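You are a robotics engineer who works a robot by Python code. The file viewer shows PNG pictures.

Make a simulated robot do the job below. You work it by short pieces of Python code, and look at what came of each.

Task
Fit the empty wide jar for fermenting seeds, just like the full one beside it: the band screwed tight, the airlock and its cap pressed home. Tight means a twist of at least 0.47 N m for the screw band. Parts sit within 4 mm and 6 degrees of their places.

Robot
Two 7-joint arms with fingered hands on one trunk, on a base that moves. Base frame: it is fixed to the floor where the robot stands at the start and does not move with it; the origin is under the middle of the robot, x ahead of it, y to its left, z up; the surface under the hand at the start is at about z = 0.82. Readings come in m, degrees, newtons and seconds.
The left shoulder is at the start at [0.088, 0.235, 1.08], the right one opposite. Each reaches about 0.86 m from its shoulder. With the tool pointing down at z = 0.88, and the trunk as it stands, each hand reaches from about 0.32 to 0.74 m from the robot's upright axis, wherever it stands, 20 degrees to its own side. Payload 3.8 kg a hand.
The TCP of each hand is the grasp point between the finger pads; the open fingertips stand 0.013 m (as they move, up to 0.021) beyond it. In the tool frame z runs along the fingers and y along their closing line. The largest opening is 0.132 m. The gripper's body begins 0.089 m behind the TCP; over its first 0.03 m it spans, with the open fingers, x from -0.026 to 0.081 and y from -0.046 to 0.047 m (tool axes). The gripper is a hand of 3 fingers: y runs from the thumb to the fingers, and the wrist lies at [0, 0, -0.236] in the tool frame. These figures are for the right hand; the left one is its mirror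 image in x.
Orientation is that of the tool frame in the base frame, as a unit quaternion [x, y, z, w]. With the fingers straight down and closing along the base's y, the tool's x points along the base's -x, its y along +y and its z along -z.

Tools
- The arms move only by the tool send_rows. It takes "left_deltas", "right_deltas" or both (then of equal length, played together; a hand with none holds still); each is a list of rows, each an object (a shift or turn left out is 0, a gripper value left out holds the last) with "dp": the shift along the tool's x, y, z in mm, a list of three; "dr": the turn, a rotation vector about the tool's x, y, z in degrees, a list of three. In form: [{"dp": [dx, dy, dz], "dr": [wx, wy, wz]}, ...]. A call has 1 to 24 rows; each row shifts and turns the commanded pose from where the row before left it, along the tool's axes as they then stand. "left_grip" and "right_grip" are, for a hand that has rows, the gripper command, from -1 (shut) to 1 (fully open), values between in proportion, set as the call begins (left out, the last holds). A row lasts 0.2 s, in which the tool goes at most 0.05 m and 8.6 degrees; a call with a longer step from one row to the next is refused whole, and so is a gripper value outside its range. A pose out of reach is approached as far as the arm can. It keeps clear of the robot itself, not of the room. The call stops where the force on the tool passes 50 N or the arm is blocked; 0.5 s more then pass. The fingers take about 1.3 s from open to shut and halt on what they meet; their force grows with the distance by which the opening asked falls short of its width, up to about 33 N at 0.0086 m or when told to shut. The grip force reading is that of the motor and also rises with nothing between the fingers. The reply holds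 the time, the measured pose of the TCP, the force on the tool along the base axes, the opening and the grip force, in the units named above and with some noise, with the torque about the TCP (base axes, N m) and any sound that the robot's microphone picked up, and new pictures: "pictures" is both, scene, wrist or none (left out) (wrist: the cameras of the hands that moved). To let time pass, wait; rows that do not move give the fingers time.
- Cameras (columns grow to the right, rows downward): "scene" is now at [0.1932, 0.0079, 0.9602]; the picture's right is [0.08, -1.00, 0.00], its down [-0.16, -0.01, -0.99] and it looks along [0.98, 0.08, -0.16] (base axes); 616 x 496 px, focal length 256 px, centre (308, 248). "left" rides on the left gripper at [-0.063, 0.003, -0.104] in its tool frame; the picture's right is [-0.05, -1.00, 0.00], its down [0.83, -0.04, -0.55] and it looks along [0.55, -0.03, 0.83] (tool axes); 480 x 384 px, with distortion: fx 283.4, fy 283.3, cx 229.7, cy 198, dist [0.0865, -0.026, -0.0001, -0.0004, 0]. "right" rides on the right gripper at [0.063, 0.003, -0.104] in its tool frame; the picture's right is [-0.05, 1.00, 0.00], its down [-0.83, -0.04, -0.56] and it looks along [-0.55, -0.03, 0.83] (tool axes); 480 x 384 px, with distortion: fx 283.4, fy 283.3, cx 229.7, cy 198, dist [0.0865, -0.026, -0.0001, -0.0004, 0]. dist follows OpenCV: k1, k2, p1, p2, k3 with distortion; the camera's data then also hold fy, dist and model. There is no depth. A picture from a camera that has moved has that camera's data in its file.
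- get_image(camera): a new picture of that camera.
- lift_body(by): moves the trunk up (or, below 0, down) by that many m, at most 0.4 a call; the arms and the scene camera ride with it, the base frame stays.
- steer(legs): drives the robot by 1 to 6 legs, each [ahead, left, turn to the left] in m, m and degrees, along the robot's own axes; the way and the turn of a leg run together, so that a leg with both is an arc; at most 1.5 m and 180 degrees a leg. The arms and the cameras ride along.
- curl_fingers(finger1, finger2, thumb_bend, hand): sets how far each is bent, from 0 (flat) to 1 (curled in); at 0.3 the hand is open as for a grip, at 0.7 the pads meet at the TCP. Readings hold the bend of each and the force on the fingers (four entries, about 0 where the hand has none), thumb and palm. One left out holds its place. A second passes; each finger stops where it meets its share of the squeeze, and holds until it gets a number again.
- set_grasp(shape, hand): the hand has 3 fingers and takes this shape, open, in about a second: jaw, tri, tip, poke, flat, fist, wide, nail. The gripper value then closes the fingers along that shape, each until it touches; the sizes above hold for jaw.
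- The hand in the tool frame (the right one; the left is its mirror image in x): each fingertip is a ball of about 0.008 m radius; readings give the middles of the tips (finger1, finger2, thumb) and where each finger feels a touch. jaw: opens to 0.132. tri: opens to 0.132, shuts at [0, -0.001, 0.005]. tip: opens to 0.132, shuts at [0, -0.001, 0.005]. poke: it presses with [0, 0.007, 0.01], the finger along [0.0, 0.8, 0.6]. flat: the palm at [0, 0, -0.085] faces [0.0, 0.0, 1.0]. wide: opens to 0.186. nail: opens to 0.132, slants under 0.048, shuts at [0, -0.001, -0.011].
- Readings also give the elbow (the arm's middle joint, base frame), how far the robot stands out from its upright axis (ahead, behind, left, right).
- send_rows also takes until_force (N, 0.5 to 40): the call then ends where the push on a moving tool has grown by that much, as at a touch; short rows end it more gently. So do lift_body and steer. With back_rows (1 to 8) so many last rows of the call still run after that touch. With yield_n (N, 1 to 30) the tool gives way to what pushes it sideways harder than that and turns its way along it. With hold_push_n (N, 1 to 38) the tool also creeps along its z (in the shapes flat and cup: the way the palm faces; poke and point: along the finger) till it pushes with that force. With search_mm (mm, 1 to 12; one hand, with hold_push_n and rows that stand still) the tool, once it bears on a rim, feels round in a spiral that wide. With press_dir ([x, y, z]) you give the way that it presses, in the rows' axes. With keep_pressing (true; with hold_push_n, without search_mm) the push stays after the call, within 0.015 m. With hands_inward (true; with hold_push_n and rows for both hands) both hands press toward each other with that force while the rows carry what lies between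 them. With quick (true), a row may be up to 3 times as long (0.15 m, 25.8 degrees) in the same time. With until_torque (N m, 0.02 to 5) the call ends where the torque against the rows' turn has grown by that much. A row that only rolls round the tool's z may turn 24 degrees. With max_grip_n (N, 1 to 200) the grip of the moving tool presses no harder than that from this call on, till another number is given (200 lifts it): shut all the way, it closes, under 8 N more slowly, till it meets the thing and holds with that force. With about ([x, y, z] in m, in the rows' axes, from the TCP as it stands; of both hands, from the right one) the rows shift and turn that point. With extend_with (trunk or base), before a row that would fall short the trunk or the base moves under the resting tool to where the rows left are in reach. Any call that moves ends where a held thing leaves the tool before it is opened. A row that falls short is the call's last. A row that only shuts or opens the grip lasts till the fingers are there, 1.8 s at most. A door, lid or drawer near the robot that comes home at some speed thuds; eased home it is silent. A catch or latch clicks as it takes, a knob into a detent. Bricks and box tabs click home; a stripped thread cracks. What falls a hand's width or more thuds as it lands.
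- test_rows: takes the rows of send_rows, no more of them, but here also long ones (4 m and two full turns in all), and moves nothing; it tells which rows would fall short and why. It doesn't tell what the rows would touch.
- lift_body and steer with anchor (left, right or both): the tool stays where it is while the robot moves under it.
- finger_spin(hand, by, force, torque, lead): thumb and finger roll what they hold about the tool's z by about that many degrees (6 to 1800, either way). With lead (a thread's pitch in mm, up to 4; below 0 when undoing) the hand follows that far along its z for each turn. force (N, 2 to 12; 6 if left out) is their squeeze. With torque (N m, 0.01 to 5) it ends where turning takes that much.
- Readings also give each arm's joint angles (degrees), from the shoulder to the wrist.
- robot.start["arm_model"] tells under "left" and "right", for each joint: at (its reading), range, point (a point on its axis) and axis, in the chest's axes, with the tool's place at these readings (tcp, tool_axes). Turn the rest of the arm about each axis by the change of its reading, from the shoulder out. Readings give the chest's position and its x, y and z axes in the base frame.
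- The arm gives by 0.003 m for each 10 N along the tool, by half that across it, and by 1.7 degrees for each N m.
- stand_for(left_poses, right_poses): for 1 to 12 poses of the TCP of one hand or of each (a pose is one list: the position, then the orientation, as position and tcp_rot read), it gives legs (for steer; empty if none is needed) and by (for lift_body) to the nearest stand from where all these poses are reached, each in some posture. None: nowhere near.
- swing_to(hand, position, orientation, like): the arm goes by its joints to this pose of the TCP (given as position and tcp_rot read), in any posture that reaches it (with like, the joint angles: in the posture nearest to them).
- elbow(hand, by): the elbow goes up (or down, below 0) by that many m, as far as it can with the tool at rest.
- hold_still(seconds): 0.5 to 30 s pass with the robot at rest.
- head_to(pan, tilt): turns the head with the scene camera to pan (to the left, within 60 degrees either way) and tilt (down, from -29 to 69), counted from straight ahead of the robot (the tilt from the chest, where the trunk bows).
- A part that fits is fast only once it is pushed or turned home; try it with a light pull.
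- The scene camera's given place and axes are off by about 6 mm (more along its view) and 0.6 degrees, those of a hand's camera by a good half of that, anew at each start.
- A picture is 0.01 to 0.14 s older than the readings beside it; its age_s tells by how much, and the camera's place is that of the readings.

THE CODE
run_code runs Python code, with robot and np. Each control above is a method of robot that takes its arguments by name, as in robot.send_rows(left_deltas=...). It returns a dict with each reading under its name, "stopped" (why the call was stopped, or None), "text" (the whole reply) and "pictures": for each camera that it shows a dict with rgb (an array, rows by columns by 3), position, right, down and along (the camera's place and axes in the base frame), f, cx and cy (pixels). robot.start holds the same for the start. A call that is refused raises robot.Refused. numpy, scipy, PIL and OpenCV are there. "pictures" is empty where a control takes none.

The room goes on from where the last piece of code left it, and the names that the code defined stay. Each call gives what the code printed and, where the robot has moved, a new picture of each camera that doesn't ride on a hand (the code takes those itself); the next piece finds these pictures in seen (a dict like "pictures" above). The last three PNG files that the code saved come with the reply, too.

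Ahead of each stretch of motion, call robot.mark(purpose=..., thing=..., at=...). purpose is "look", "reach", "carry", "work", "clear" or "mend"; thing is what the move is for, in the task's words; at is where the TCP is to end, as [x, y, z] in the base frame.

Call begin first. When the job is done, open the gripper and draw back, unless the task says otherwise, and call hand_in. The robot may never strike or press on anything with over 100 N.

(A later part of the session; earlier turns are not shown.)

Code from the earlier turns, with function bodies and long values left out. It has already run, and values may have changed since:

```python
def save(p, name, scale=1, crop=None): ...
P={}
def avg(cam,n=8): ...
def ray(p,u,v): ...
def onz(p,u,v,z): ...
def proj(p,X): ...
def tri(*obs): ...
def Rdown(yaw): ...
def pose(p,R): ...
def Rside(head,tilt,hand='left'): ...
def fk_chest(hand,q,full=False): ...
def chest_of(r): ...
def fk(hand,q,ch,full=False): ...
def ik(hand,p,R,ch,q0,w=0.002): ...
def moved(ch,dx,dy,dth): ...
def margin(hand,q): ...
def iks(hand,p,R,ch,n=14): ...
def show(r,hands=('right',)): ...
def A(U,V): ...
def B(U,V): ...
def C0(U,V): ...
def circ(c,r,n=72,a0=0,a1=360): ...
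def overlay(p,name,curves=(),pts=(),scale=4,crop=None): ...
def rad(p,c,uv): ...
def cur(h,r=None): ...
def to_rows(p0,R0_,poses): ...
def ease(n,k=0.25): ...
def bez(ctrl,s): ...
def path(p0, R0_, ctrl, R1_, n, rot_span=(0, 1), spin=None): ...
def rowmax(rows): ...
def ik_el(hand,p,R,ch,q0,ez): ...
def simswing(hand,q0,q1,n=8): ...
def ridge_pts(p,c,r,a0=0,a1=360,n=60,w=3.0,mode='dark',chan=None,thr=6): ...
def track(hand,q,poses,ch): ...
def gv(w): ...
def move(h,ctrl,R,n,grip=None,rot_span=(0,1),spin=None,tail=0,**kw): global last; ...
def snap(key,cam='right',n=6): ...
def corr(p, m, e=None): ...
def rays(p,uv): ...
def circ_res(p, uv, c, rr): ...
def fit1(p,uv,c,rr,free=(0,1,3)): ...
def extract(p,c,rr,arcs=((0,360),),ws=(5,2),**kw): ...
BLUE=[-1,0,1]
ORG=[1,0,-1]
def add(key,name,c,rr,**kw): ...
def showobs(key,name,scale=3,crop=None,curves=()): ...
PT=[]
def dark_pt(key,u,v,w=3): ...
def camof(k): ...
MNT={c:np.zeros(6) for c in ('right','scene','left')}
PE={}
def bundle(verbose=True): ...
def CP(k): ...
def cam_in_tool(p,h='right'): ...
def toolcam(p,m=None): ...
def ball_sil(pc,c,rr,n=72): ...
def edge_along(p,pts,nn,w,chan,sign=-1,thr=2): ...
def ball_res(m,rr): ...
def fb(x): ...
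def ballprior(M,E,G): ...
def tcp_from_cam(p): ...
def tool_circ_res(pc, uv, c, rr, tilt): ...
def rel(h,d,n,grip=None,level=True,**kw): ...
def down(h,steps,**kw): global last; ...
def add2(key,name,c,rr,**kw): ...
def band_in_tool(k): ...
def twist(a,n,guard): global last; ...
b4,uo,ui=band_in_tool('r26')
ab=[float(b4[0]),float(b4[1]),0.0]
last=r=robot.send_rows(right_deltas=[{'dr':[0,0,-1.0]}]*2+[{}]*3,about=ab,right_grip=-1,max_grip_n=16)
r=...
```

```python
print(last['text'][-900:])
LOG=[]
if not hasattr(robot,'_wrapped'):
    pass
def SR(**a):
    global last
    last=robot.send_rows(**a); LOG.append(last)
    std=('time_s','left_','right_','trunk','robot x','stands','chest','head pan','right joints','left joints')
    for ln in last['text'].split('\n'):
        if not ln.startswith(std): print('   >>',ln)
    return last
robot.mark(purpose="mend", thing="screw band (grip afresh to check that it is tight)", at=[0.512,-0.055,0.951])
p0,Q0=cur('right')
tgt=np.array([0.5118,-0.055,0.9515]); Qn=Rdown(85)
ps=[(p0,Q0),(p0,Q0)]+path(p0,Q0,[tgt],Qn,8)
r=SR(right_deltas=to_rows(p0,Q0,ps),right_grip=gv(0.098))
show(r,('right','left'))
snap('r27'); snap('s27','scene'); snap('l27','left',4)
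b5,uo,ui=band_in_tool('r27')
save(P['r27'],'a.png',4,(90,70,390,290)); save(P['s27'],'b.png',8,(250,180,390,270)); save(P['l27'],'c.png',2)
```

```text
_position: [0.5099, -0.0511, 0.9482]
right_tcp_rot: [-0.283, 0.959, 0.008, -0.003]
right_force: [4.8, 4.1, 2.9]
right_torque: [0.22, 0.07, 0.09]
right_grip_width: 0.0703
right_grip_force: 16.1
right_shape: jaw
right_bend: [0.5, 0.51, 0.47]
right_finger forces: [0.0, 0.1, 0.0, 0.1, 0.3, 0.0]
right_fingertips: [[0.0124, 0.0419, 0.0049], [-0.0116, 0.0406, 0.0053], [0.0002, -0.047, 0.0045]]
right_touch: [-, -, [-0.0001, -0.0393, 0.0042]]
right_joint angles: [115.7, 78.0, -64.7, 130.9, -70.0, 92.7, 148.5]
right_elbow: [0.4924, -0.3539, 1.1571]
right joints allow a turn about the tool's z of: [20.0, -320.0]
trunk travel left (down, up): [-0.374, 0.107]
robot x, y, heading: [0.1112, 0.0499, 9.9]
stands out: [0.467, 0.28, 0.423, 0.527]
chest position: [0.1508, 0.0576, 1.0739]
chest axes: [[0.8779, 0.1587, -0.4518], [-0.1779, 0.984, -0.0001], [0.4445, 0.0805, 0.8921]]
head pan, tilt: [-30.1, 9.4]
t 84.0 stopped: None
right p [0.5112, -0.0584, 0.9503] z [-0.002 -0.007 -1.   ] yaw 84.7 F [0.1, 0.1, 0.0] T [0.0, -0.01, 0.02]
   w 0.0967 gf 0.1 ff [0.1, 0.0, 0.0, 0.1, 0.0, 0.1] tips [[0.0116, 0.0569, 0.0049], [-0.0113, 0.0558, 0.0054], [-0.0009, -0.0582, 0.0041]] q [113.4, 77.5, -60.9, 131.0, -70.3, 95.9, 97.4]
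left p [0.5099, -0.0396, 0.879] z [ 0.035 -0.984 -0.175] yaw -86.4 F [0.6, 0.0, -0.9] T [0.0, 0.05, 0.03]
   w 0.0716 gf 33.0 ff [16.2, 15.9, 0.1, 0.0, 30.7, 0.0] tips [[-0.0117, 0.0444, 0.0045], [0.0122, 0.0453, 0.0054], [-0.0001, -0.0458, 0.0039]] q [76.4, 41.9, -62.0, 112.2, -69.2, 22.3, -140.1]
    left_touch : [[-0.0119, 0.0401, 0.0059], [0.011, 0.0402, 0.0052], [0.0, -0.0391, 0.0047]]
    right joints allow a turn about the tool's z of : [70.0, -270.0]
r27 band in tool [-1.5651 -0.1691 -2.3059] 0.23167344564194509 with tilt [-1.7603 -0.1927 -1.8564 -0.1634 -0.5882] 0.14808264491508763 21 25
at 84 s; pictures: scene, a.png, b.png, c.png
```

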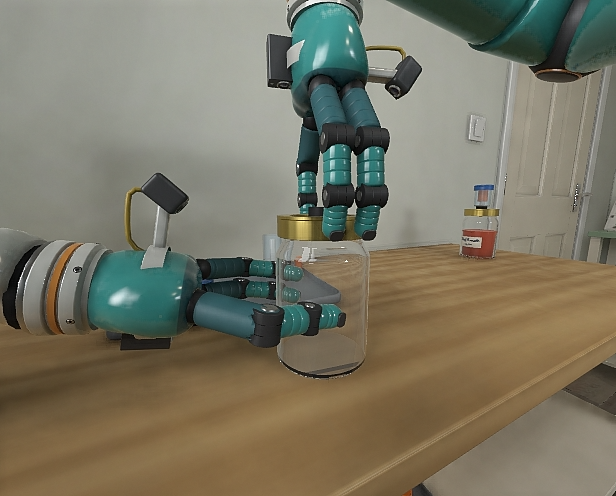

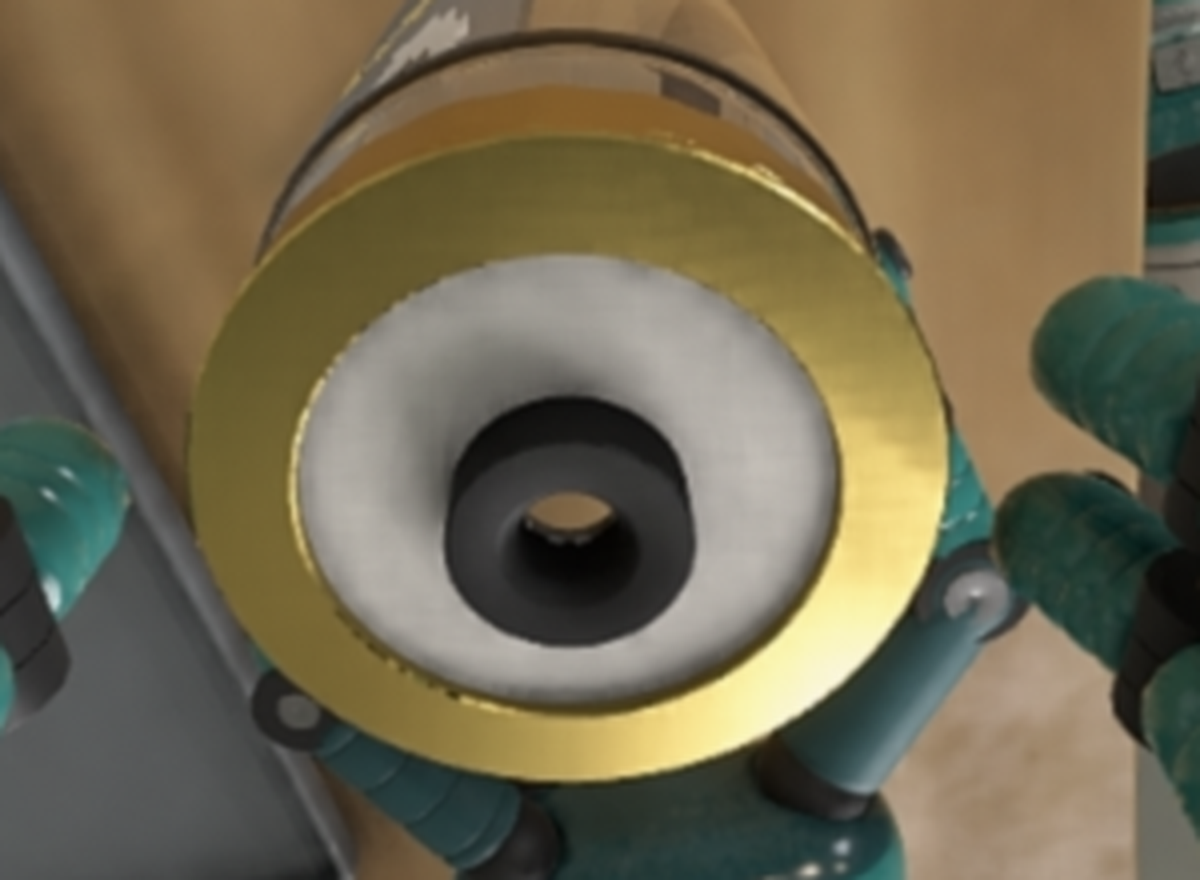

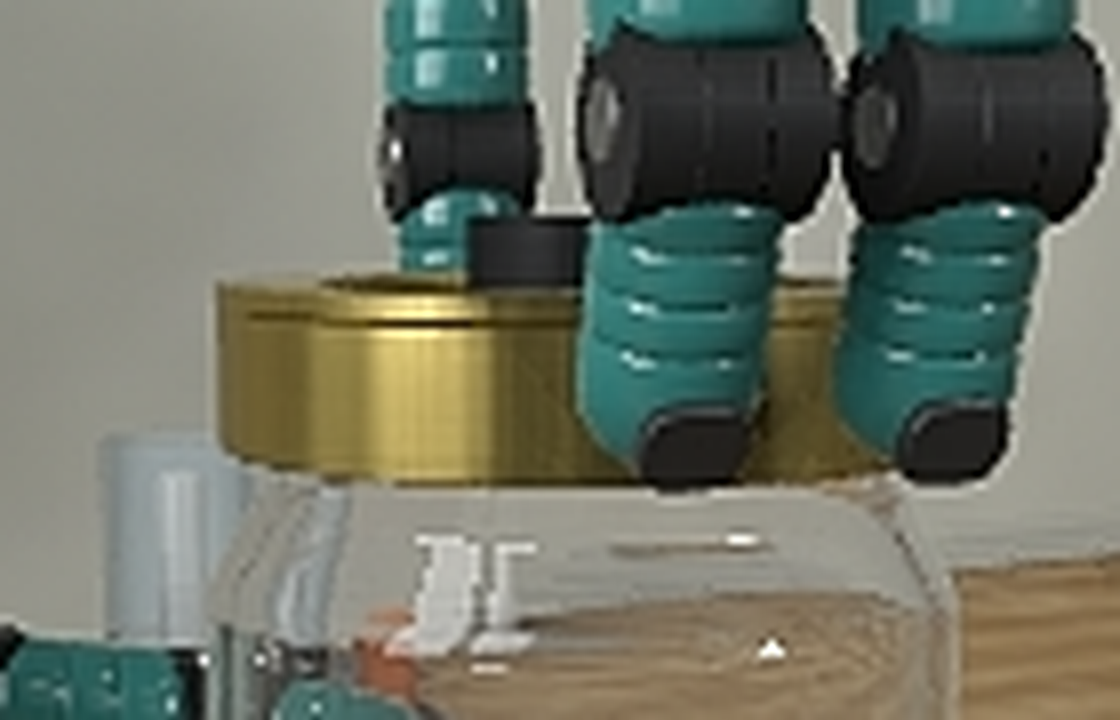

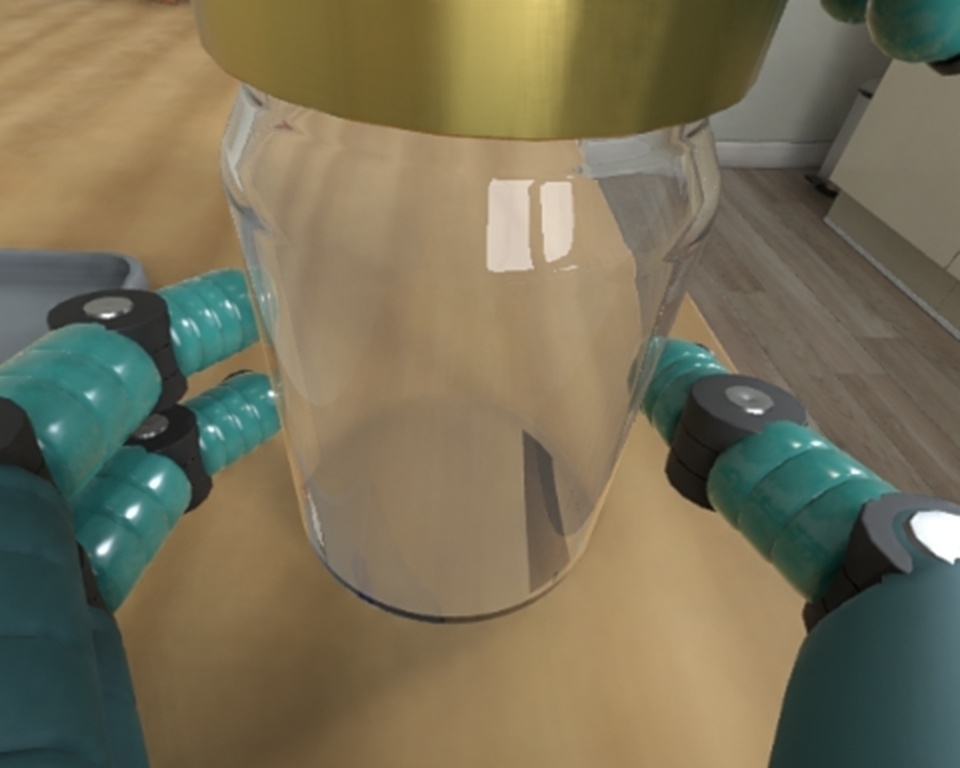

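```python
r=SR(right_deltas=[{'dp':[-1.5,-0.3,-1.7]}]+[{}]*8,right_grip=-1,max_grip_n=25)
show(r,('right','left'))
snap('r28',n=4); b6,uo,ui=band_in_tool('r28')
```

```text
t 85.9 stopped: None
right p [0.5109, -0.0563, 0.9527] z [-0.003 -0.008 -1.   ] yaw 84.6 F [-1.5, -0.4, 0.2] T [0.0, 0.11, -0.02]
   w 0.0714 gf 25.5 ff [12.4, 13.1, 0.0, 0.0, 24.6, 0.0] tips [[0.0115, 0.0429, 0.0052], [-0.0124, 0.0427, 0.0047], [0.0002, -0.0458, 0.0045]] q [113.7, 77.1, -60.9, 130.8, -70.0, 96.1, 97.7]
left p [0.5099, -0.0395, 0.879] z [ 0.034 -0.984 -0.172] yaw -86.7 F [0.2, 0.1, -0.4] T [-0.01, 0.09, 0.05]
   w 0.0716 gf 33.1 ff [16.4, 15.9, 0.0, 0.0, 30.6, 0.0] tips [[-0.0117, 0.0444, 0.0045], [0.0122, 0.0453, 0.0054], [-0.0001, -0.0458, 0.0039]] q [76.4, 41.9, -62.1, 112.3, -69.3, 22.2, -140.1]
    left_mean force : [0.67, -0.02, -0.17]
    left_touch : [[-0.0121, 0.0404, 0.0058], [0.0109, 0.0408, 0.0046], [-0.0003, -0.0393, 0.0054]]
    right_mean force : [-0.6, 0.07, -0.05]
    right_touch : [[0.0114, 0.0379, 0.0056], [-0.0113, 0.0379, 0.005], [-0.0007, -0.0395, 0.0048]]
    right joints allow a turn about the tool's z of : [70.0, -270.0]
r28 band in tool [ 0.182  -0.7531 -0.6113] 0.30238322685635893 with tilt [ 0.0062 -0.7644 -0.1862 -0.0024 -0.5257] 0.25637617966163834 22 25
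at 86 s; pictures: scene
```

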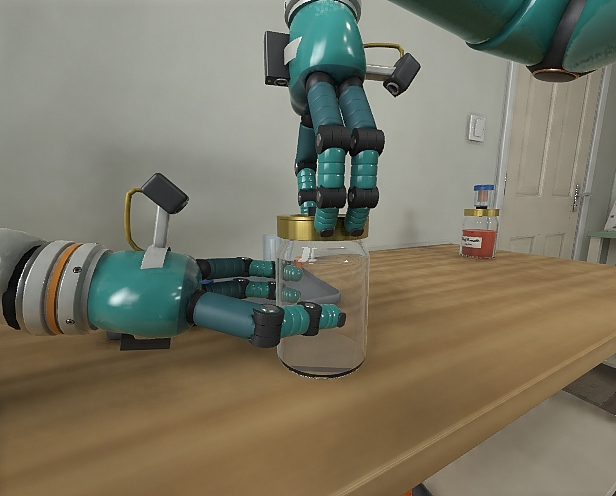

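```python
robot.mark(purpose="work", thing="screw band", at=[0.511,-0.056,0.9527])
ab=[float(b6[0]),float(b6[1]),0.0]
def twist(a,n,guard):
    r=SR(right_deltas=[{'dr':[0,0,a/n]}]*n,about=ab,until_torque=guard)
    print('t',r['time_s'],r['stopped'],'T right',r['right_torque'],'left',r['left_torque'],'F',r['right_force'],'q7',r['right_joint angles'][6],'ff',r['right_finger forces'],'w',r['right_grip_width'],'lq',r['left_joint angles'][4:])
    return r
r=twist(3,3,0.7)
r=twist(2,2,0.6)
```

```text
t 86.9 None T right [0.01, 0.04, 0.36] left [0.0, 0.21, -0.22] F [-3.2, -1.1, 0.4] q7 99.8 ff [13.2, 13.6, 0.0, 0.0, 22.8, 0.0] w 0.0713 lq [-68.6, 23.1, -140.9]
t 87.6 None T right [0.02, 0.07, 0.49] left [-0.01, 0.16, -0.42] F [-2.5, -0.6, 0.6] q7 101.6 ff [13.4, 13.2, 0.0, 0.0, 22.8, 0.0] w 0.0713 lq [-68.1, 23.7, -141.4]
at 88 s; pictures: scene
```

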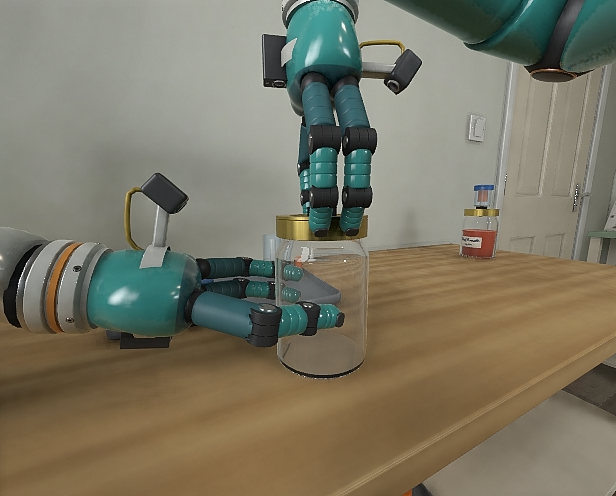

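```python
r=twist(2.2,2,0.6)
last=r=robot.hold_still(seconds=0.5)
show(r,('right','left'))
```

```text
t 88.2 None T right [0.01, 0.04, 0.57] left [0.03, 0.17, -0.5] F [-3.1, -0.2, -0.4] q7 103.2 ff [13.5, 13.0, 0.1, 0.1, 22.6, 0.0] w 0.0713 lq [-68.0, 23.9, -141.6]
t 88.7 stopped: None
right p [0.5109, -0.056, 0.9527] z [-0.003 -0.013 -1.   ] yaw 78.8 F [-3.2, -1.6, 0.2] T [0.0, 0.12, 0.58]
   w 0.0713 gf 25.3 ff [13.6, 13.0, 0.0, 0.0, 22.8, 0.0] tips [[0.0115, 0.0429, 0.0052], [-0.0124, 0.0427, 0.0047], [0.0002, -0.0458, 0.0045]] q [114.1, 76.8, -61.3, 130.6, -70.0, 96.3, 103.7]
left p [0.5095, -0.0387, 0.8788] z [ 0.016 -0.985 -0.174] yaw -87.2 F [3.3, 1.5, -2.3] T [0.01, 0.14, -0.54]
   w 0.0716 gf 32.9 ff [16.1, 15.7, 0.0, 0.1, 31.3, 0.0] tips [[-0.0122, 0.0457, 0.0053], [0.0122, 0.0453, 0.0054], [0.0001, -0.0436, 0.0039]] q [75.9, 41.4, -61.0, 111.5, -67.9, 24.1, -141.7]
    left_mean force : [3.2, 1.26, -1.24]
    left_touch : [[-0.0122, 0.0409, 0.0064], [0.011, 0.0401, 0.0061], [0.0, -0.0387, 0.005]]
    right_mean force : [-3.24, -1.29, 0.16]
    right_touch : [[0.0091, 0.038, 0.0055], [-0.0105, 0.0394, 0.0055], [-0.0006, -0.0401, 0.0041]]
at 89 s; pictures: scene
```

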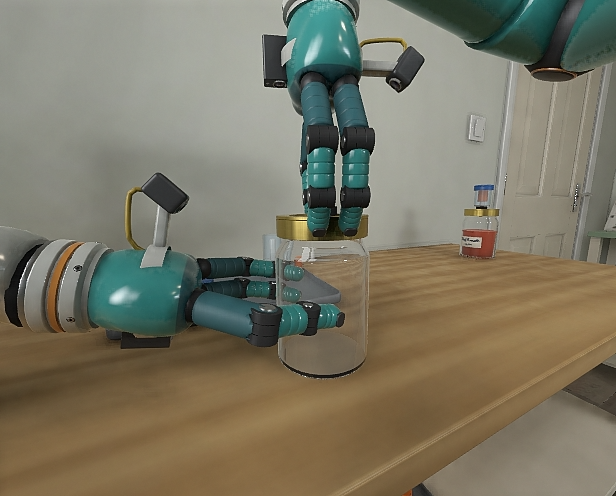

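```python
r=twist(2.2,2,0.5)
show(r,('right','left'))
```

```text
t 89.6 None T right [-0.01, 0.06, 0.53] left [0.04, 0.13, -0.51] F [-3.3, -0.1, 0.3] q7 105.7 ff [13.7, 12.7, 0.0, 0.0, 22.9, 0.0] w 0.0709 lq [-67.9, 24.1, -141.5]
t 89.6 stopped: None
right p [0.5105, -0.0555, 0.9532] z [-0.003 -0.01  -1.   ] yaw 76.7 F [-3.3, -0.1, 0.3] T [-0.01, 0.06, 0.53]
   w 0.0709 gf 24.5 ff [13.7, 12.7, 0.0, 0.0, 22.9, 0.0] tips [[0.0115, 0.0429, 0.0052], [-0.0124, 0.0427, 0.0047], [0.0002, -0.0458, 0.0045]] q [114.2, 76.9, -61.3, 130.6, -69.9, 96.2, 105.7]
left p [0.5093, -0.0398, 0.8797] z [ 0.016 -0.985 -0.174] yaw -87.2 F [3.1, 1.2, -0.6] T [0.04, 0.13, -0.51]
   w 0.0709 gf 32.8 ff [15.7, 13.8, 0.0, 0.0, 30.9, 0.1] tips [[-0.0122, 0.0457, 0.0053], [0.0122, 0.0453, 0.0054], [0.0007, -0.0433, 0.0038]] q [76.0, 41.5, -61.1, 111.6, -67.9, 24.1, -141.5]
    left_touch : [[-0.0114, 0.0404, 0.0063], [0.0118, 0.0407, 0.0069], [-0.0002, -0.0374, 0.0049]]
    right_touch : [[0.0102, 0.0381, 0.005], [-0.0104, 0.0387, 0.0046], [-0.0011, -0.0403, 0.0038]]
    right joints allow a turn about the tool's z of : [70.0, -280.0]
at 90 s; pictures: scene
```

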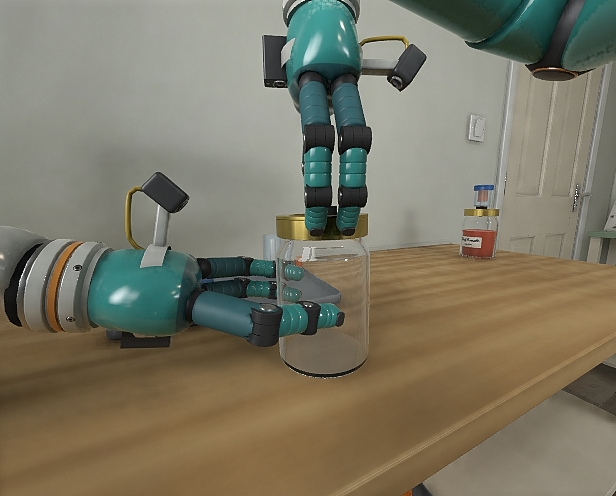

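```python
pl,Ql=cur('left'); pr,Qr=cur('right')
fw=Ql.apply([0,0,1]); fw[2]=0; fw/=np.linalg.norm(fw)
robot.mark(purpose="mend", thing="empty wide jar (hold it deeper)", at=(pl+0.013*fw).tolist())
dl=Ql.inv().apply(fw*13+np.array([0.8,0,-1.0]))
lrows=[{},{},{'dp':(dl*0.3).tolist()},{'dp':(dl*0.45).tolist()},{'dp':(dl*0.25).tolist()}]
rrows=[{},{},{'dp':[0,0,0.4]},{'dp':[0,0,0.4]},{}]
r=SR(left_deltas=lrows,right_deltas=rrows,left_grip=gv(0.094))
show(r,('right','left'))
snap('r29',n=4); b7,uo,ui=band_in_tool('r29'); t_,Q_=tcp_from_cam(P['r29']); jc=t_+Q_.apply(b7); pl,Ql=cur('left')
print('jar',jc,'in left tool',Ql.inv().apply(np.r_[jc[:2],pl[2]]-pl))
```

```text
t 92.1 stopped: None
right p [0.5111, -0.0572, 0.9513] z [-0.001 -0.008 -1.   ] yaw 75.5 F [-0.9, -1.5, 1.5] T [0.02, 0.04, -0.01]
   w 0.0709 gf 25.7 ff [12.9, 12.8, 0.0, 0.0, 25.0, 0.1] tips [[0.0115, 0.0429, 0.0052], [-0.0124, 0.0427, 0.0047], [0.0002, -0.0458, 0.0045]] q [114.2, 77.1, -61.5, 130.6, -70.0, 96.0, 106.8]
left p [0.5116, -0.0515, 0.8769] z [ 0.03  -0.984 -0.174] yaw -87.5 F [-0.3, 0.5, 0.1] T [0.02, -0.03, 0.0]
   w 0.0935 gf 0.0 ff [0.0, 0.1, 0.0, 0.0, 0.1, 0.1] tips [[-0.0118, 0.0545, 0.0045], [0.0115, 0.0546, 0.0056], [-0.0001, -0.0559, 0.0038]] q [77.8, 40.0, -63.5, 110.9, -70.8, 21.1, -138.7]
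    right_touch : [[0.0104, 0.0385, 0.0051], [-0.011, 0.0382, 0.0046], [-0.0015, -0.0418, 0.0029]]
    left joints allow a turn about the tool's z of : [40.0, -360.0]
    right joints allow a turn about the tool's z of : [70.0, -280.0]
r29 band in tool [-0.0742 -0.8768 -0.3569] 0.20149183247682098 with tilt [-0.0855 -0.8873 -0.3246 -0.0609 -0.0453] 0.19938799170427318 23 25
jar [ 0.5131 -0.0566  0.9522] in left tool [-0.0009  0.0014  0.0051]
at 92 s; pictures: scene
```

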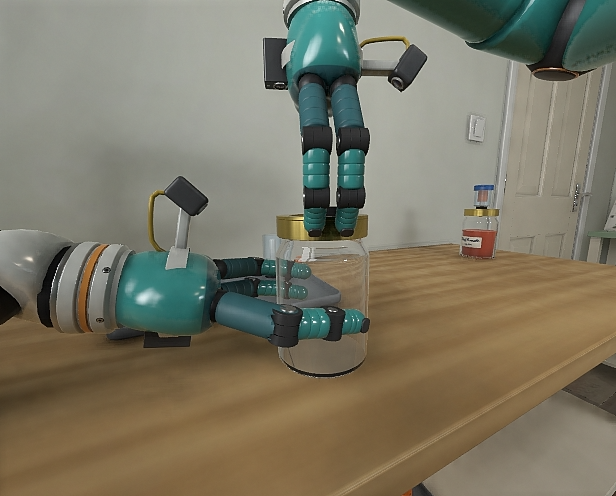

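```python
r=SR(left_deltas=[{'dp':Ql.inv().apply(fw*2).tolist()}]+[{}]*7,left_grip=-1)
show(r,('left',))
robot.mark(purpose="work", thing="screw band", at=[0.511,-0.057,0.9513])
ab=[float(b7[0]),float(b7[1]),0.0]
r=twist(5.5,4,0.8)
for i in range(3):
    if r['stopped'] or r['right_torque'][2]>0.66: break
    r=twist(2,2,0.4)
show(r,('right','left'))
```

```text
t 93.8 stopped: None
left p [0.5123, -0.0532, 0.8775] z [ 0.033 -0.984 -0.175] yaw -87.1 F [1.7, -0.5, 0.1] T [-0.01, 0.02, 0.04]
   w 0.0748 gf 32.6 ff [15.5, 17.2, 0.0, 0.0, 31.2, 0.1] tips [[-0.0114, 0.0464, 0.0054], [0.0114, 0.0456, 0.0054], [0.0003, -0.0466, 0.004]] q [77.9, 39.8, -63.6, 110.7, -70.9, 21.0, -138.6]
    left_mean force : [1.33, -0.19, 0.06]
    left_touch : [[-0.0125, 0.0408, 0.0055], [0.0109, 0.0412, 0.0045], [-0.0002, -0.0426, 0.0027]]
    right_mean force : [-1.16, -1.18, 1.87]
    right_touch : [[0.0116, 0.0378, 0.0053], [-0.0103, 0.0384, 0.0053], [-0.0007, -0.041, 0.003]]
    left joints allow a turn about the tool's z of : [40.0, -360.0]
t 95.1 None T right [0.03, 0.12, 0.61] left [-0.02, 0.03, -0.63] F [-2.1, -2.3, 1.0] q7 111.5 ff [14.0, 12.1, 0.1, 0.0, 23.2, 0.0] w 0.0708 lq [-69.1, 23.4, -140.9]
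t 96.0 None T right [0.01, 0.12, 0.74] left [-0.03, 0.0, -0.72] F [-2.8, -4.0, 2.8] q7 113.2 ff [14.6, 11.5, 0.1, 0.0, 23.1, 0.1] w 0.0708 lq [-68.7, 23.9, -141.3]
t 96.0 stopped: None
right p [0.5105, -0.0547, 0.9512] z [-0.003 -0.007 -1.   ] yaw 69.4 F [-2.8, -4.0, 2.8] T [0.01, 0.12, 0.74]
   w 0.0708 gf 24.9 ff [14.6, 11.5, 0.1, 0.0, 23.1, 0.1] tips [[0.0115, 0.0429, 0.0052], [-0.0124, 0.0427, 0.0047], [0.0002, -0.0458, 0.0045]] q [114.5, 77.0, -61.8, 130.8, -70.0, 95.8, 113.2]
left p [0.5101, -0.0545, 0.8756] z [ 0.009 -0.985 -0.174] yaw -88.1 F [2.1, 2.5, -0.9] T [-0.03, 0.0, -0.72]
   w 0.0744 gf 33.1 ff [16.2, 18.1, 0.0, 0.1, 31.8, 0.0] tips [[-0.0114, 0.0464, 0.0054], [0.0127, 0.0457, 0.0054], [0.0003, -0.0466, 0.004]] q [77.0, 39.0, -61.9, 109.8, -68.7, 23.9, -141.3]
    left_touch : [[-0.0126, 0.0411, 0.0048], [0.0123, 0.0412, 0.0051], [-0.0001, -0.0408, 0.0027]]
    right_touch : [[0.0098, 0.0378, 0.0052], [-0.0091, 0.0375, 0.0046], [-0.0013, -0.04, 0.0033]]
    right joints allow a turn about the tool's z of : [60.0, -290.0]
at 96 s; pictures: scene
```

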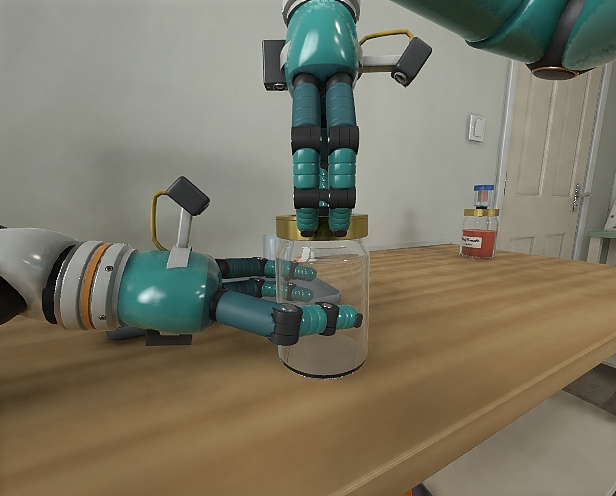

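```python
G=bundle(False); print(MNT['right'],G['tube'],G['float'],G['blue'])
tb=G['tube'][:2]
cur_=[circ([*tb,0.903],0.0187),circ([*tb,0.853],0.0187),circ([*tb,0.825],0.0145),circ([*tb,0.897],0.005)]
overlay(CP('r7'),'a.png',curves=cur_,scale=7,crop=(70,195,200,335))
overlay(CP('r18'),'b.png',curves=cur_,scale=11,crop=(265,265,350,355))
overlay(CP('r10'),'c.png',curves=cur_,scale=7,crop=(90,230,200,384))
```

```text
[-0.226  -2.5425 -0.9496  0.3854 -0.3708  0.0168] [ 0.7847 -0.0689  0.8974  0.    ] [ 0.8035 -0.1141  0.8555  0.0106] [0.7551 0.0631 0.8361 0.0221]
at 96 s; pictures: a.png, b.png, c.png
```

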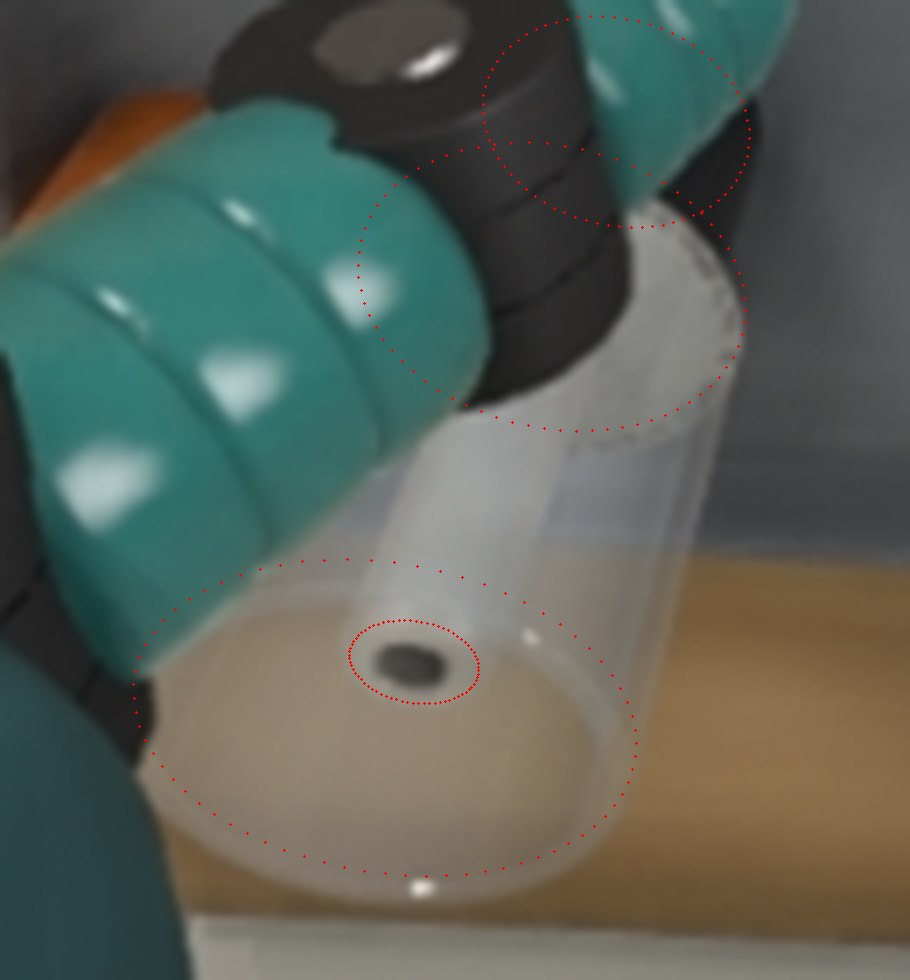

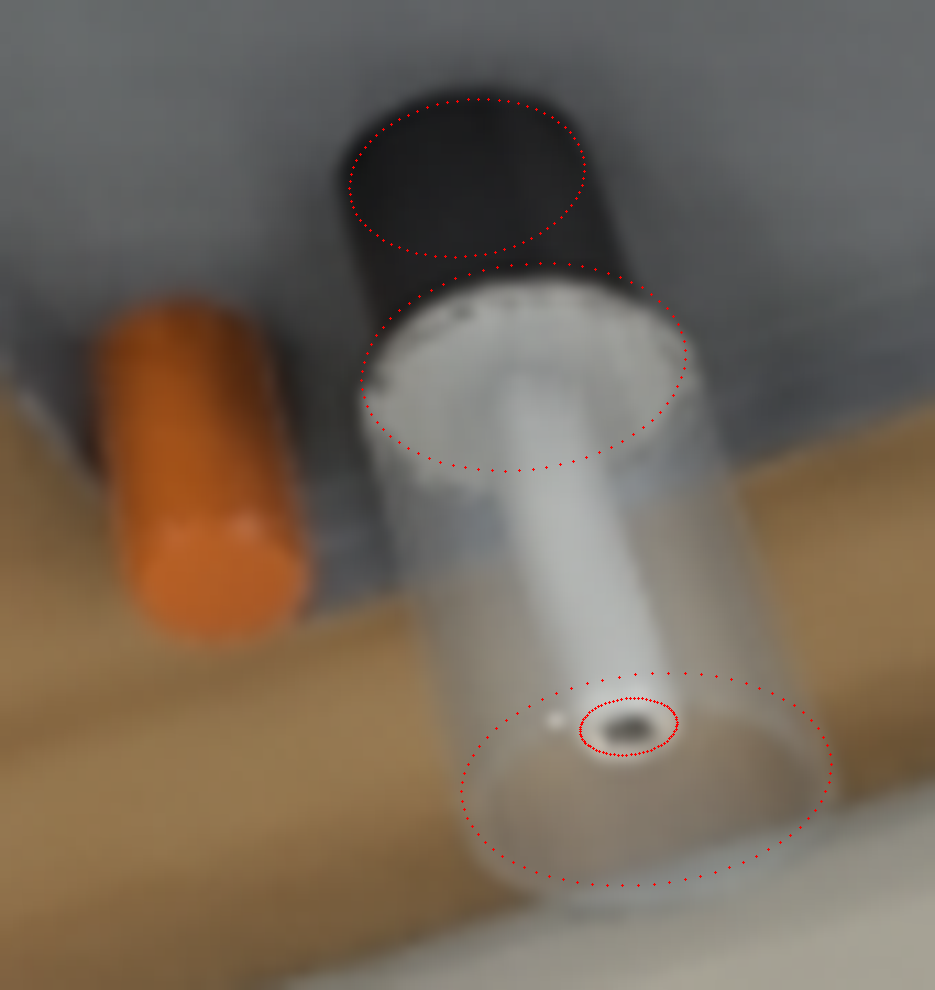

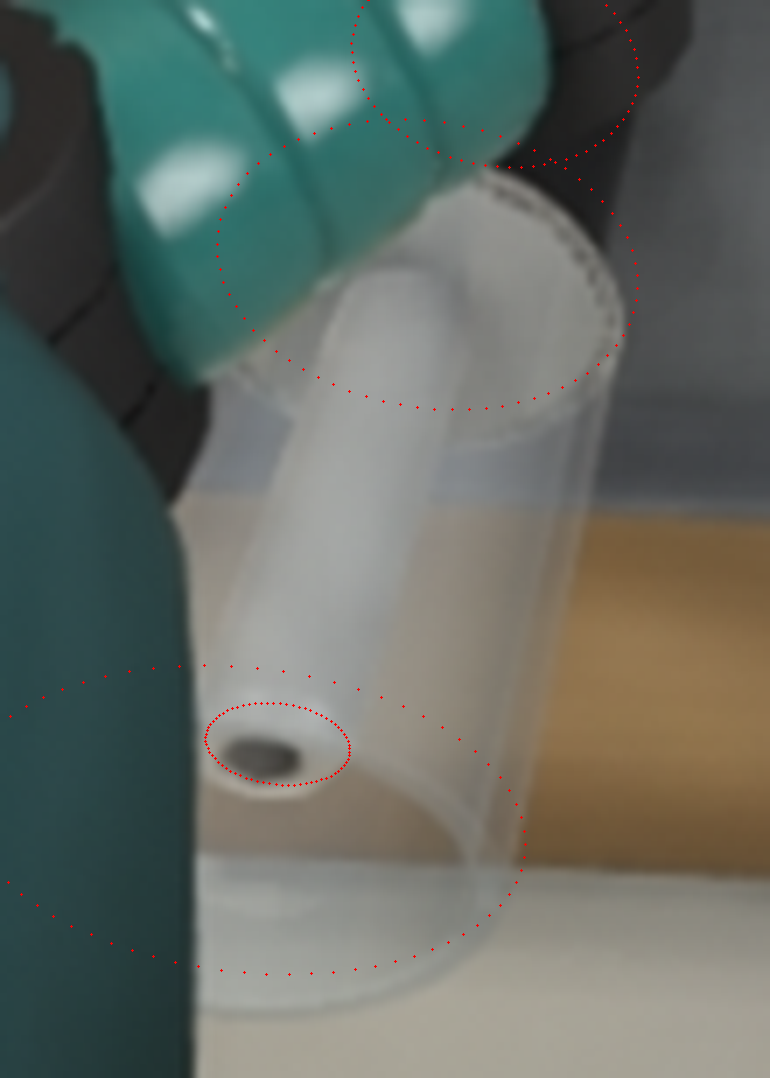

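```python
robot.mark(purpose="clear", thing="screw band", at=[0.515,-0.055,0.995])
p0,Q0=cur('right')
ps=[(p0,Q0),(p0,Q0)]+path(p0,Q0,[p0+[0,0,0.03],p0+[0.004,0,0.045]],Rdown(70),4)
r=SR(right_deltas=to_rows(p0,Q0,ps),right_grip=gv(0.096))
show(r,('right','left'))
snap('r30'); snap('s30','scene')
robot.mark(purpose="reach", thing="airlock", at=[0.785,-0.069,0.88])
p0,Q0=cur('right')
pA=np.array([0.7847,-0.0689,0.935])
r=move('right',[p0+[0.08,0,0.025],[0.775,-0.069,1.0],pA],Rdown(70),11,grip=gv(0.064))
show(r)
snap('r31'); snap('s31','scene')
save(P['r30'],'a.png',2); save(P['s31'],'b.png',6,(245,160,395,260)); save(P['r31'],'c.png',2.5)
```

```text
t 99.5 stopped: None
right p [0.516, -0.0553, 0.9968] z [ 0.002  0.001 -1.   ] yaw 68.2 F [-0.5, -0.3, 0.0] T [-0.01, 0.02, -0.01]
   w 0.0926 gf 0.0 ff [0.0, 0.1, 0.0, 0.1, 0.0, 0.0] tips [[0.0123, 0.0557, 0.004], [-0.0128, 0.055, 0.0042], [0.0006, -0.0569, 0.0038]] q [118.8, 77.0, -58.8, 126.3, -64.7, 100.3, 112.6]
left p [0.5113, -0.0556, 0.8765] z [ 0.032 -0.984 -0.175] yaw -87.8 F [0.2, -0.2, 0.3] T [0.07, -0.01, -0.01]
   w 0.0745 gf 32.9 ff [15.7, 17.2, 0.1, 0.0, 32.9, 0.1] tips [[-0.0114, 0.0464, 0.0054], [0.0127, 0.0457, 0.0054], [0.0003, -0.0466, 0.004]] q [77.8, 39.6, -63.4, 110.6, -70.7, 21.4, -138.9]
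    left_touch : [[-0.0119, 0.0407, 0.005], [0.0111, 0.0409, 0.0045], [0.0006, -0.0422, 0.0032]]
    right joints allow a turn about the tool's z of : [60.0, -290.0]
t 102.3 stopped: None
right p [0.7834, -0.0692, 0.9361] z [ 0.002 -0.003 -1.   ] yaw 70.2 F [-0.7, -0.3, 0.0] T [0.0, 0.01, -0.03]
   w 0.0638 gf 0.0 ff [0.1, 0.1, 0.0, 0.0, 0.1, 0.0] tips [[0.0119, 0.0402, 0.0047], [-0.0128, 0.041, 0.0051], [-0.0001, -0.0417, 0.004]] q [114.5, 56.0, -68.2, 62.9, -87.7, 99.9, 63.0]
    left_touch : [[-0.0122, 0.0401, 0.0048], [0.0109, 0.0409, 0.0049], [-0.0004, -0.0422, 0.0035]]
    right joints allow a turn about the tool's z of : [110.0, -230.0]
at 102 s; pictures: scene, a.png, b.png, c.png
```

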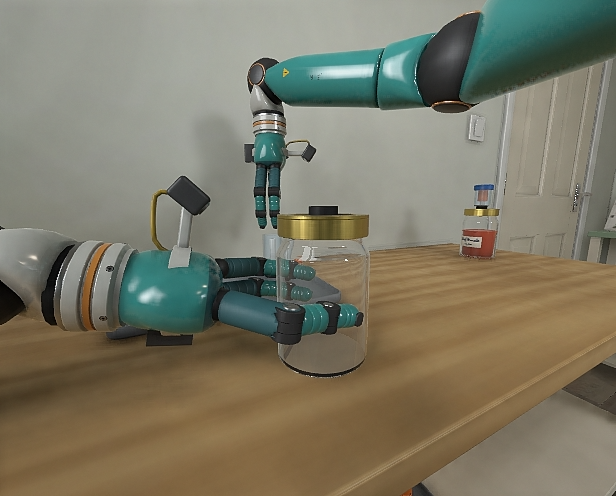

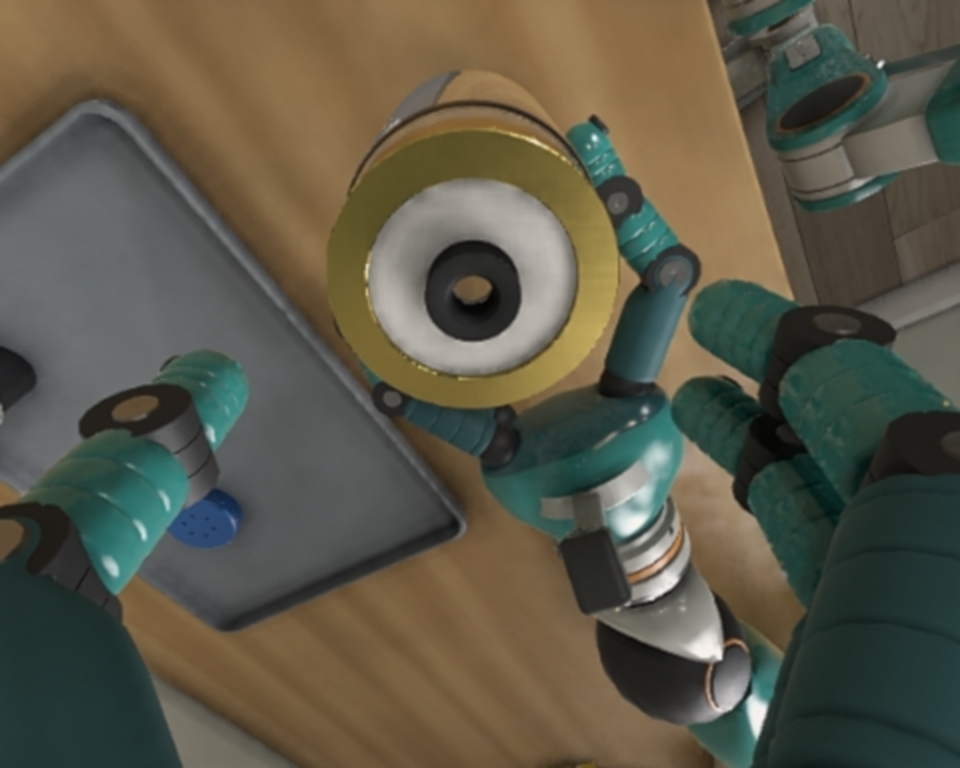

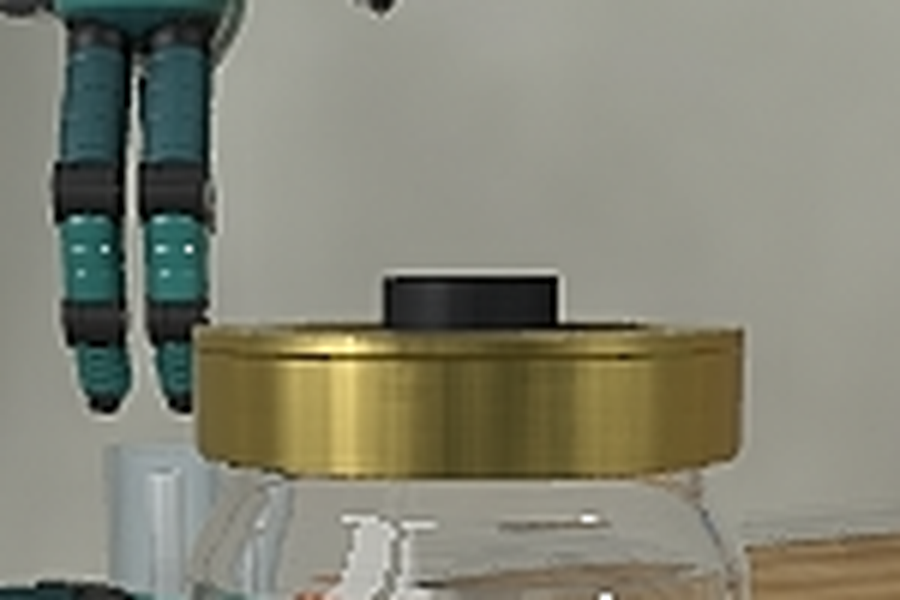

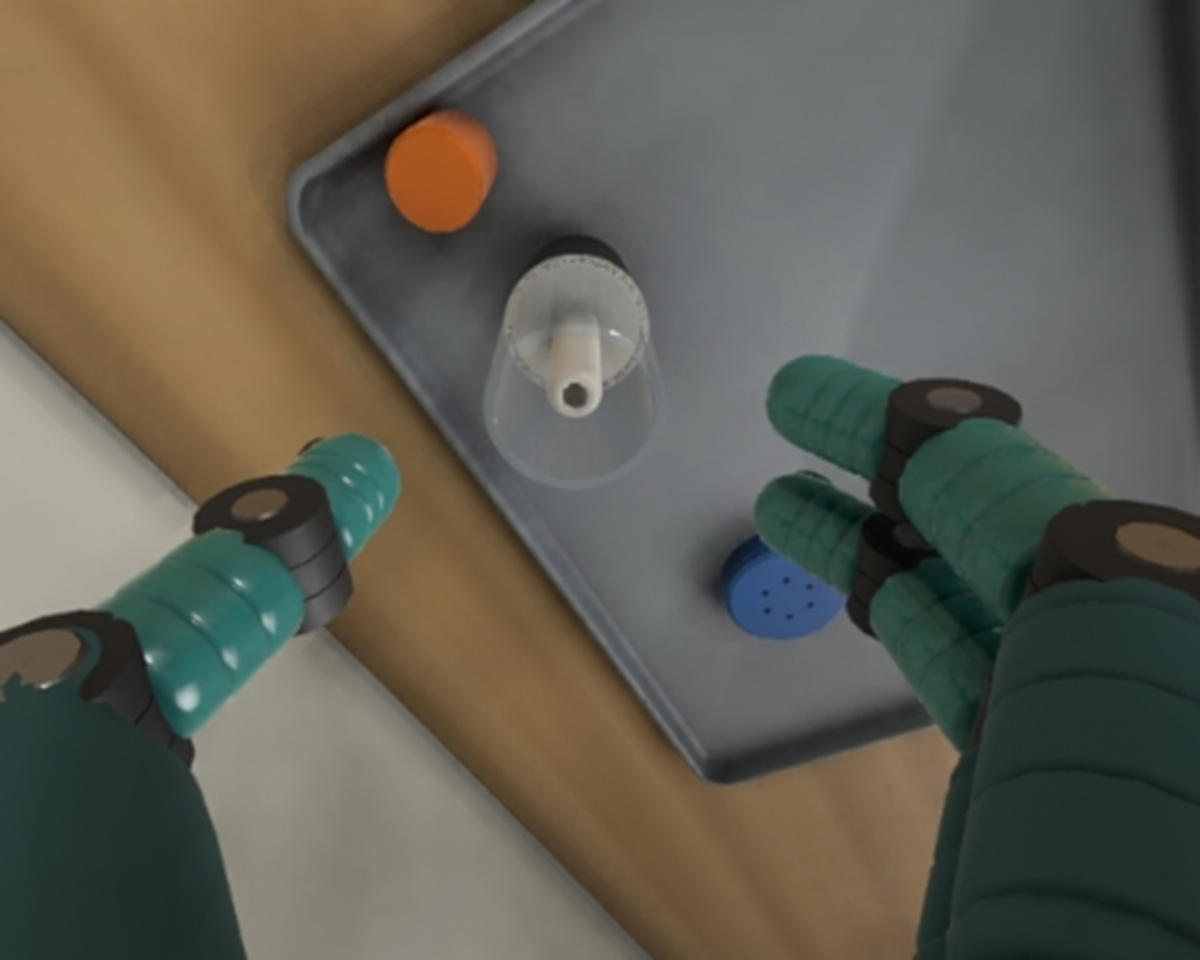

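```python
PT.append(('r31','tube',np.array([574.5,395.5])/2.5))
add2('r31','float',G['float'][:3],0.0106,mode='in',chan=ORG,arcs=((-90,90),),ws=(5,2),thr=3)
add2('r31','blue',G['blue'][:3],0.0221,mode='in',chan=BLUE,arcs=((20,130),),ws=(4,2),thr=3)
G=bundle()
pc=CP('r31'); t_,Q_=tcp_from_cam(P['r31']); tb=G['tube'][:2]
ua,ya,res=extract(pc,[*tb,0.906],0.0187,arcs=((-20,170),),ws=(4,2),mode='in',thr=0.8); print('rim',ya,len(ua))
uf,yf,res=extract(pc,[*tb,0.857],0.0187,arcs=((190,320),),ws=(4,2),mode='in',thr=2); print('floor',yf,len(uf))
overlay(pc,'a.png',curves=[circ([*tb,0.906],0.0187),circ([*tb,0.857],0.0187),circ([*tb,G['tube'][2]],0.005),circ(G['float'][:3],G['float'][3])],pts=[ua,uf],scale=7,crop=(145,35,280,205))
print(t_,Q_.apply([0,0,1]),PE['r31'])
```

```text
r31 float [ 0.8033 -0.114   0.8555  0.0115] 30 0.1
r31 blue [0.757  0.0646 0.8361 0.0219] 18 0.06
cost 41.0
right [-0.12 -2.67 -0.98  0.34 -0.38 -0.03] +- [0.43 0.74 0.93 0.12 0.12 0.17]
bandi [0.664  0.0651 0.8419 0.0287] +- [0.5 0.5 1.3 0.1]
bando [0.6639 0.0651 0.8419 0.0402] +- [0.5 0.5 1.3 0.2]
blue [0.7556 0.0633 0.8361 0.0221] +- [0.8 0.6 1.4 0.2]
disc [ 0.7017 -0.0313  0.832   0.0362] +- [0.5 0.4 1.3 0.1]
disc2 [ 0.5119 -0.0537  0.9485  0.0362] +- [0.5 0.6 1.3 0.2]
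float [ 0.8021 -0.114   0.8568  0.0112] +- [0.9 0.6 1.6 0.1]
grom [ 0.7018 -0.0313  0.842   0.0129] +- [0.5 0.4 1.4 0.2]
tube [ 0.7853 -0.0687  0.8975  0.    ] +- [ 0.7  0.6  1.3 50. ]
{'r5': [0.11, -0.02, 0.08, 0.01, -0.05, -0.06], 'r6': [0.04, -0.79, 0.31, -0.11, -0.05, -0.02], 'r7': [-0.04, 0.46, 1.0, -0.03, -0.02, -0.07], 'r8': [1.64, -0.02, -0.4, -0.02, -0.03, -0.01]}
rim [ 0.7851 -0.0689  0.906   0.019 ] 29
floor [ 0.7851 -0.0687  0.857   0.019 ] 21
[ 0.7848 -0.0691  0.9356] [ 0.0012 -0.0043 -1.    ] [-0.5391  0.0947 -0.907  -0.0411  0.07    0.1025]
at 102 s; pictures: a.png
```

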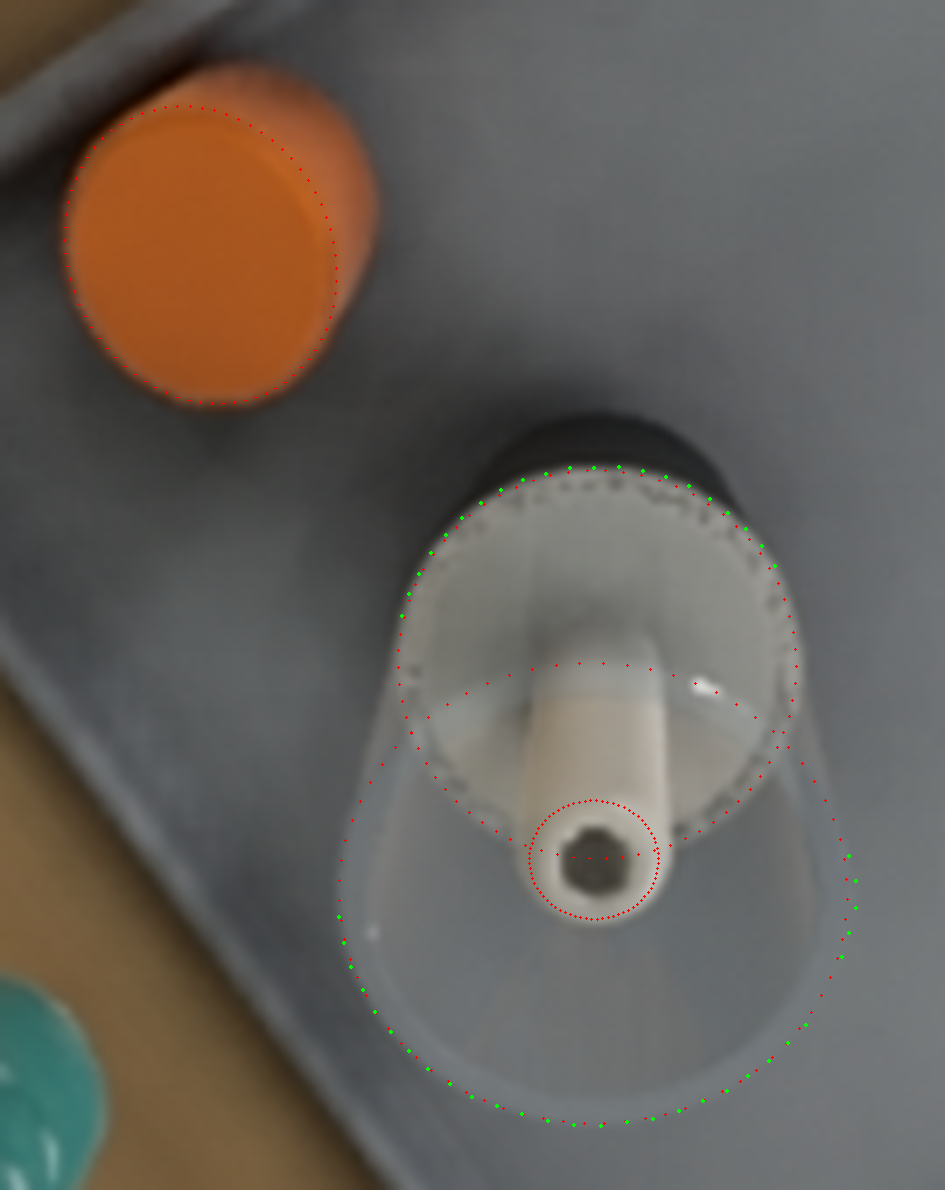

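```python
p0,Q0=cur('right'); est=(p0+t_+PE['r31'][:3]/1000)/2
d=np.array([0.7855,-0.069,0.883])-est
r=move('right',[p0+d*[1,1,0.5],p0+d],Rdown(70),5,grip=gv(0.054))
show(r)
snap('r32',n=4)
r=SR(right_deltas=[{}],right_grip=-1,max_grip_n=20)
show(r)
snap('r33'); save(P['r32'],'a.png',2); save(P['r33'],'b.png',2.5)
```

```text
t 104.1 stopped: None
right p [0.7861, -0.0672, 0.8818] z [ 0.     0.003 -1.   ] yaw 70.2 F [0.0, -0.3, -0.3] T [0.0, -0.02, -0.03]
   w 0.0541 gf 0.1 ff [0.0, 0.0, 0.1, 0.0, 0.0, 0.0] tips [[0.0131, 0.0345, 0.0053], [-0.0123, 0.0352, 0.0056], [-0.0001, -0.0359, 0.0038]] q [109.4, 55.7, -68.8, 64.8, -89.0, 94.7, 63.8]
    left_touch : [[-0.0128, 0.0415, 0.0044], [0.0103, 0.0411, 0.005], [0.0004, -0.0415, 0.0029]]
    right joints allow a turn about the tool's z of : [100.0, -230.0]
t 105.7 stopped: None
right p [0.7862, -0.0673, 0.8818] z [ 0.     0.003 -1.   ] yaw 70.2 F [0.2, -1.0, 0.3] T [0.05, -0.02, -0.01]
   w 0.0314 gf 19.9 ff [8.4, 9.6, 0.0, 0.0, 17.5, 0.0] tips [[0.0114, 0.0235, 0.0045], [-0.0125, 0.0218, 0.0048], [0.0002, -0.0233, 0.0026]] q [109.4, 55.7, -68.8, 64.8, -89.0, 94.7, 63.8]
    left_mean force : [0.03, -0.42, -0.06]
    left_touch : [[-0.012, 0.041, 0.0056], [0.0113, 0.0409, 0.0047], [0.0005, -0.0415, 0.0029]]
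    right_mean force : [0.02, 0.02, 0.14]
    right_touch : [[0.008, 0.0191, 0.0043], [-0.0103, 0.0169, 0.0051], [0.0006, -0.0172, 0.0042]]
    right joints allow a turn about the tool's z of : [100.0, -230.0]
at 106 s; pictures: scene, a.png, b.png
```

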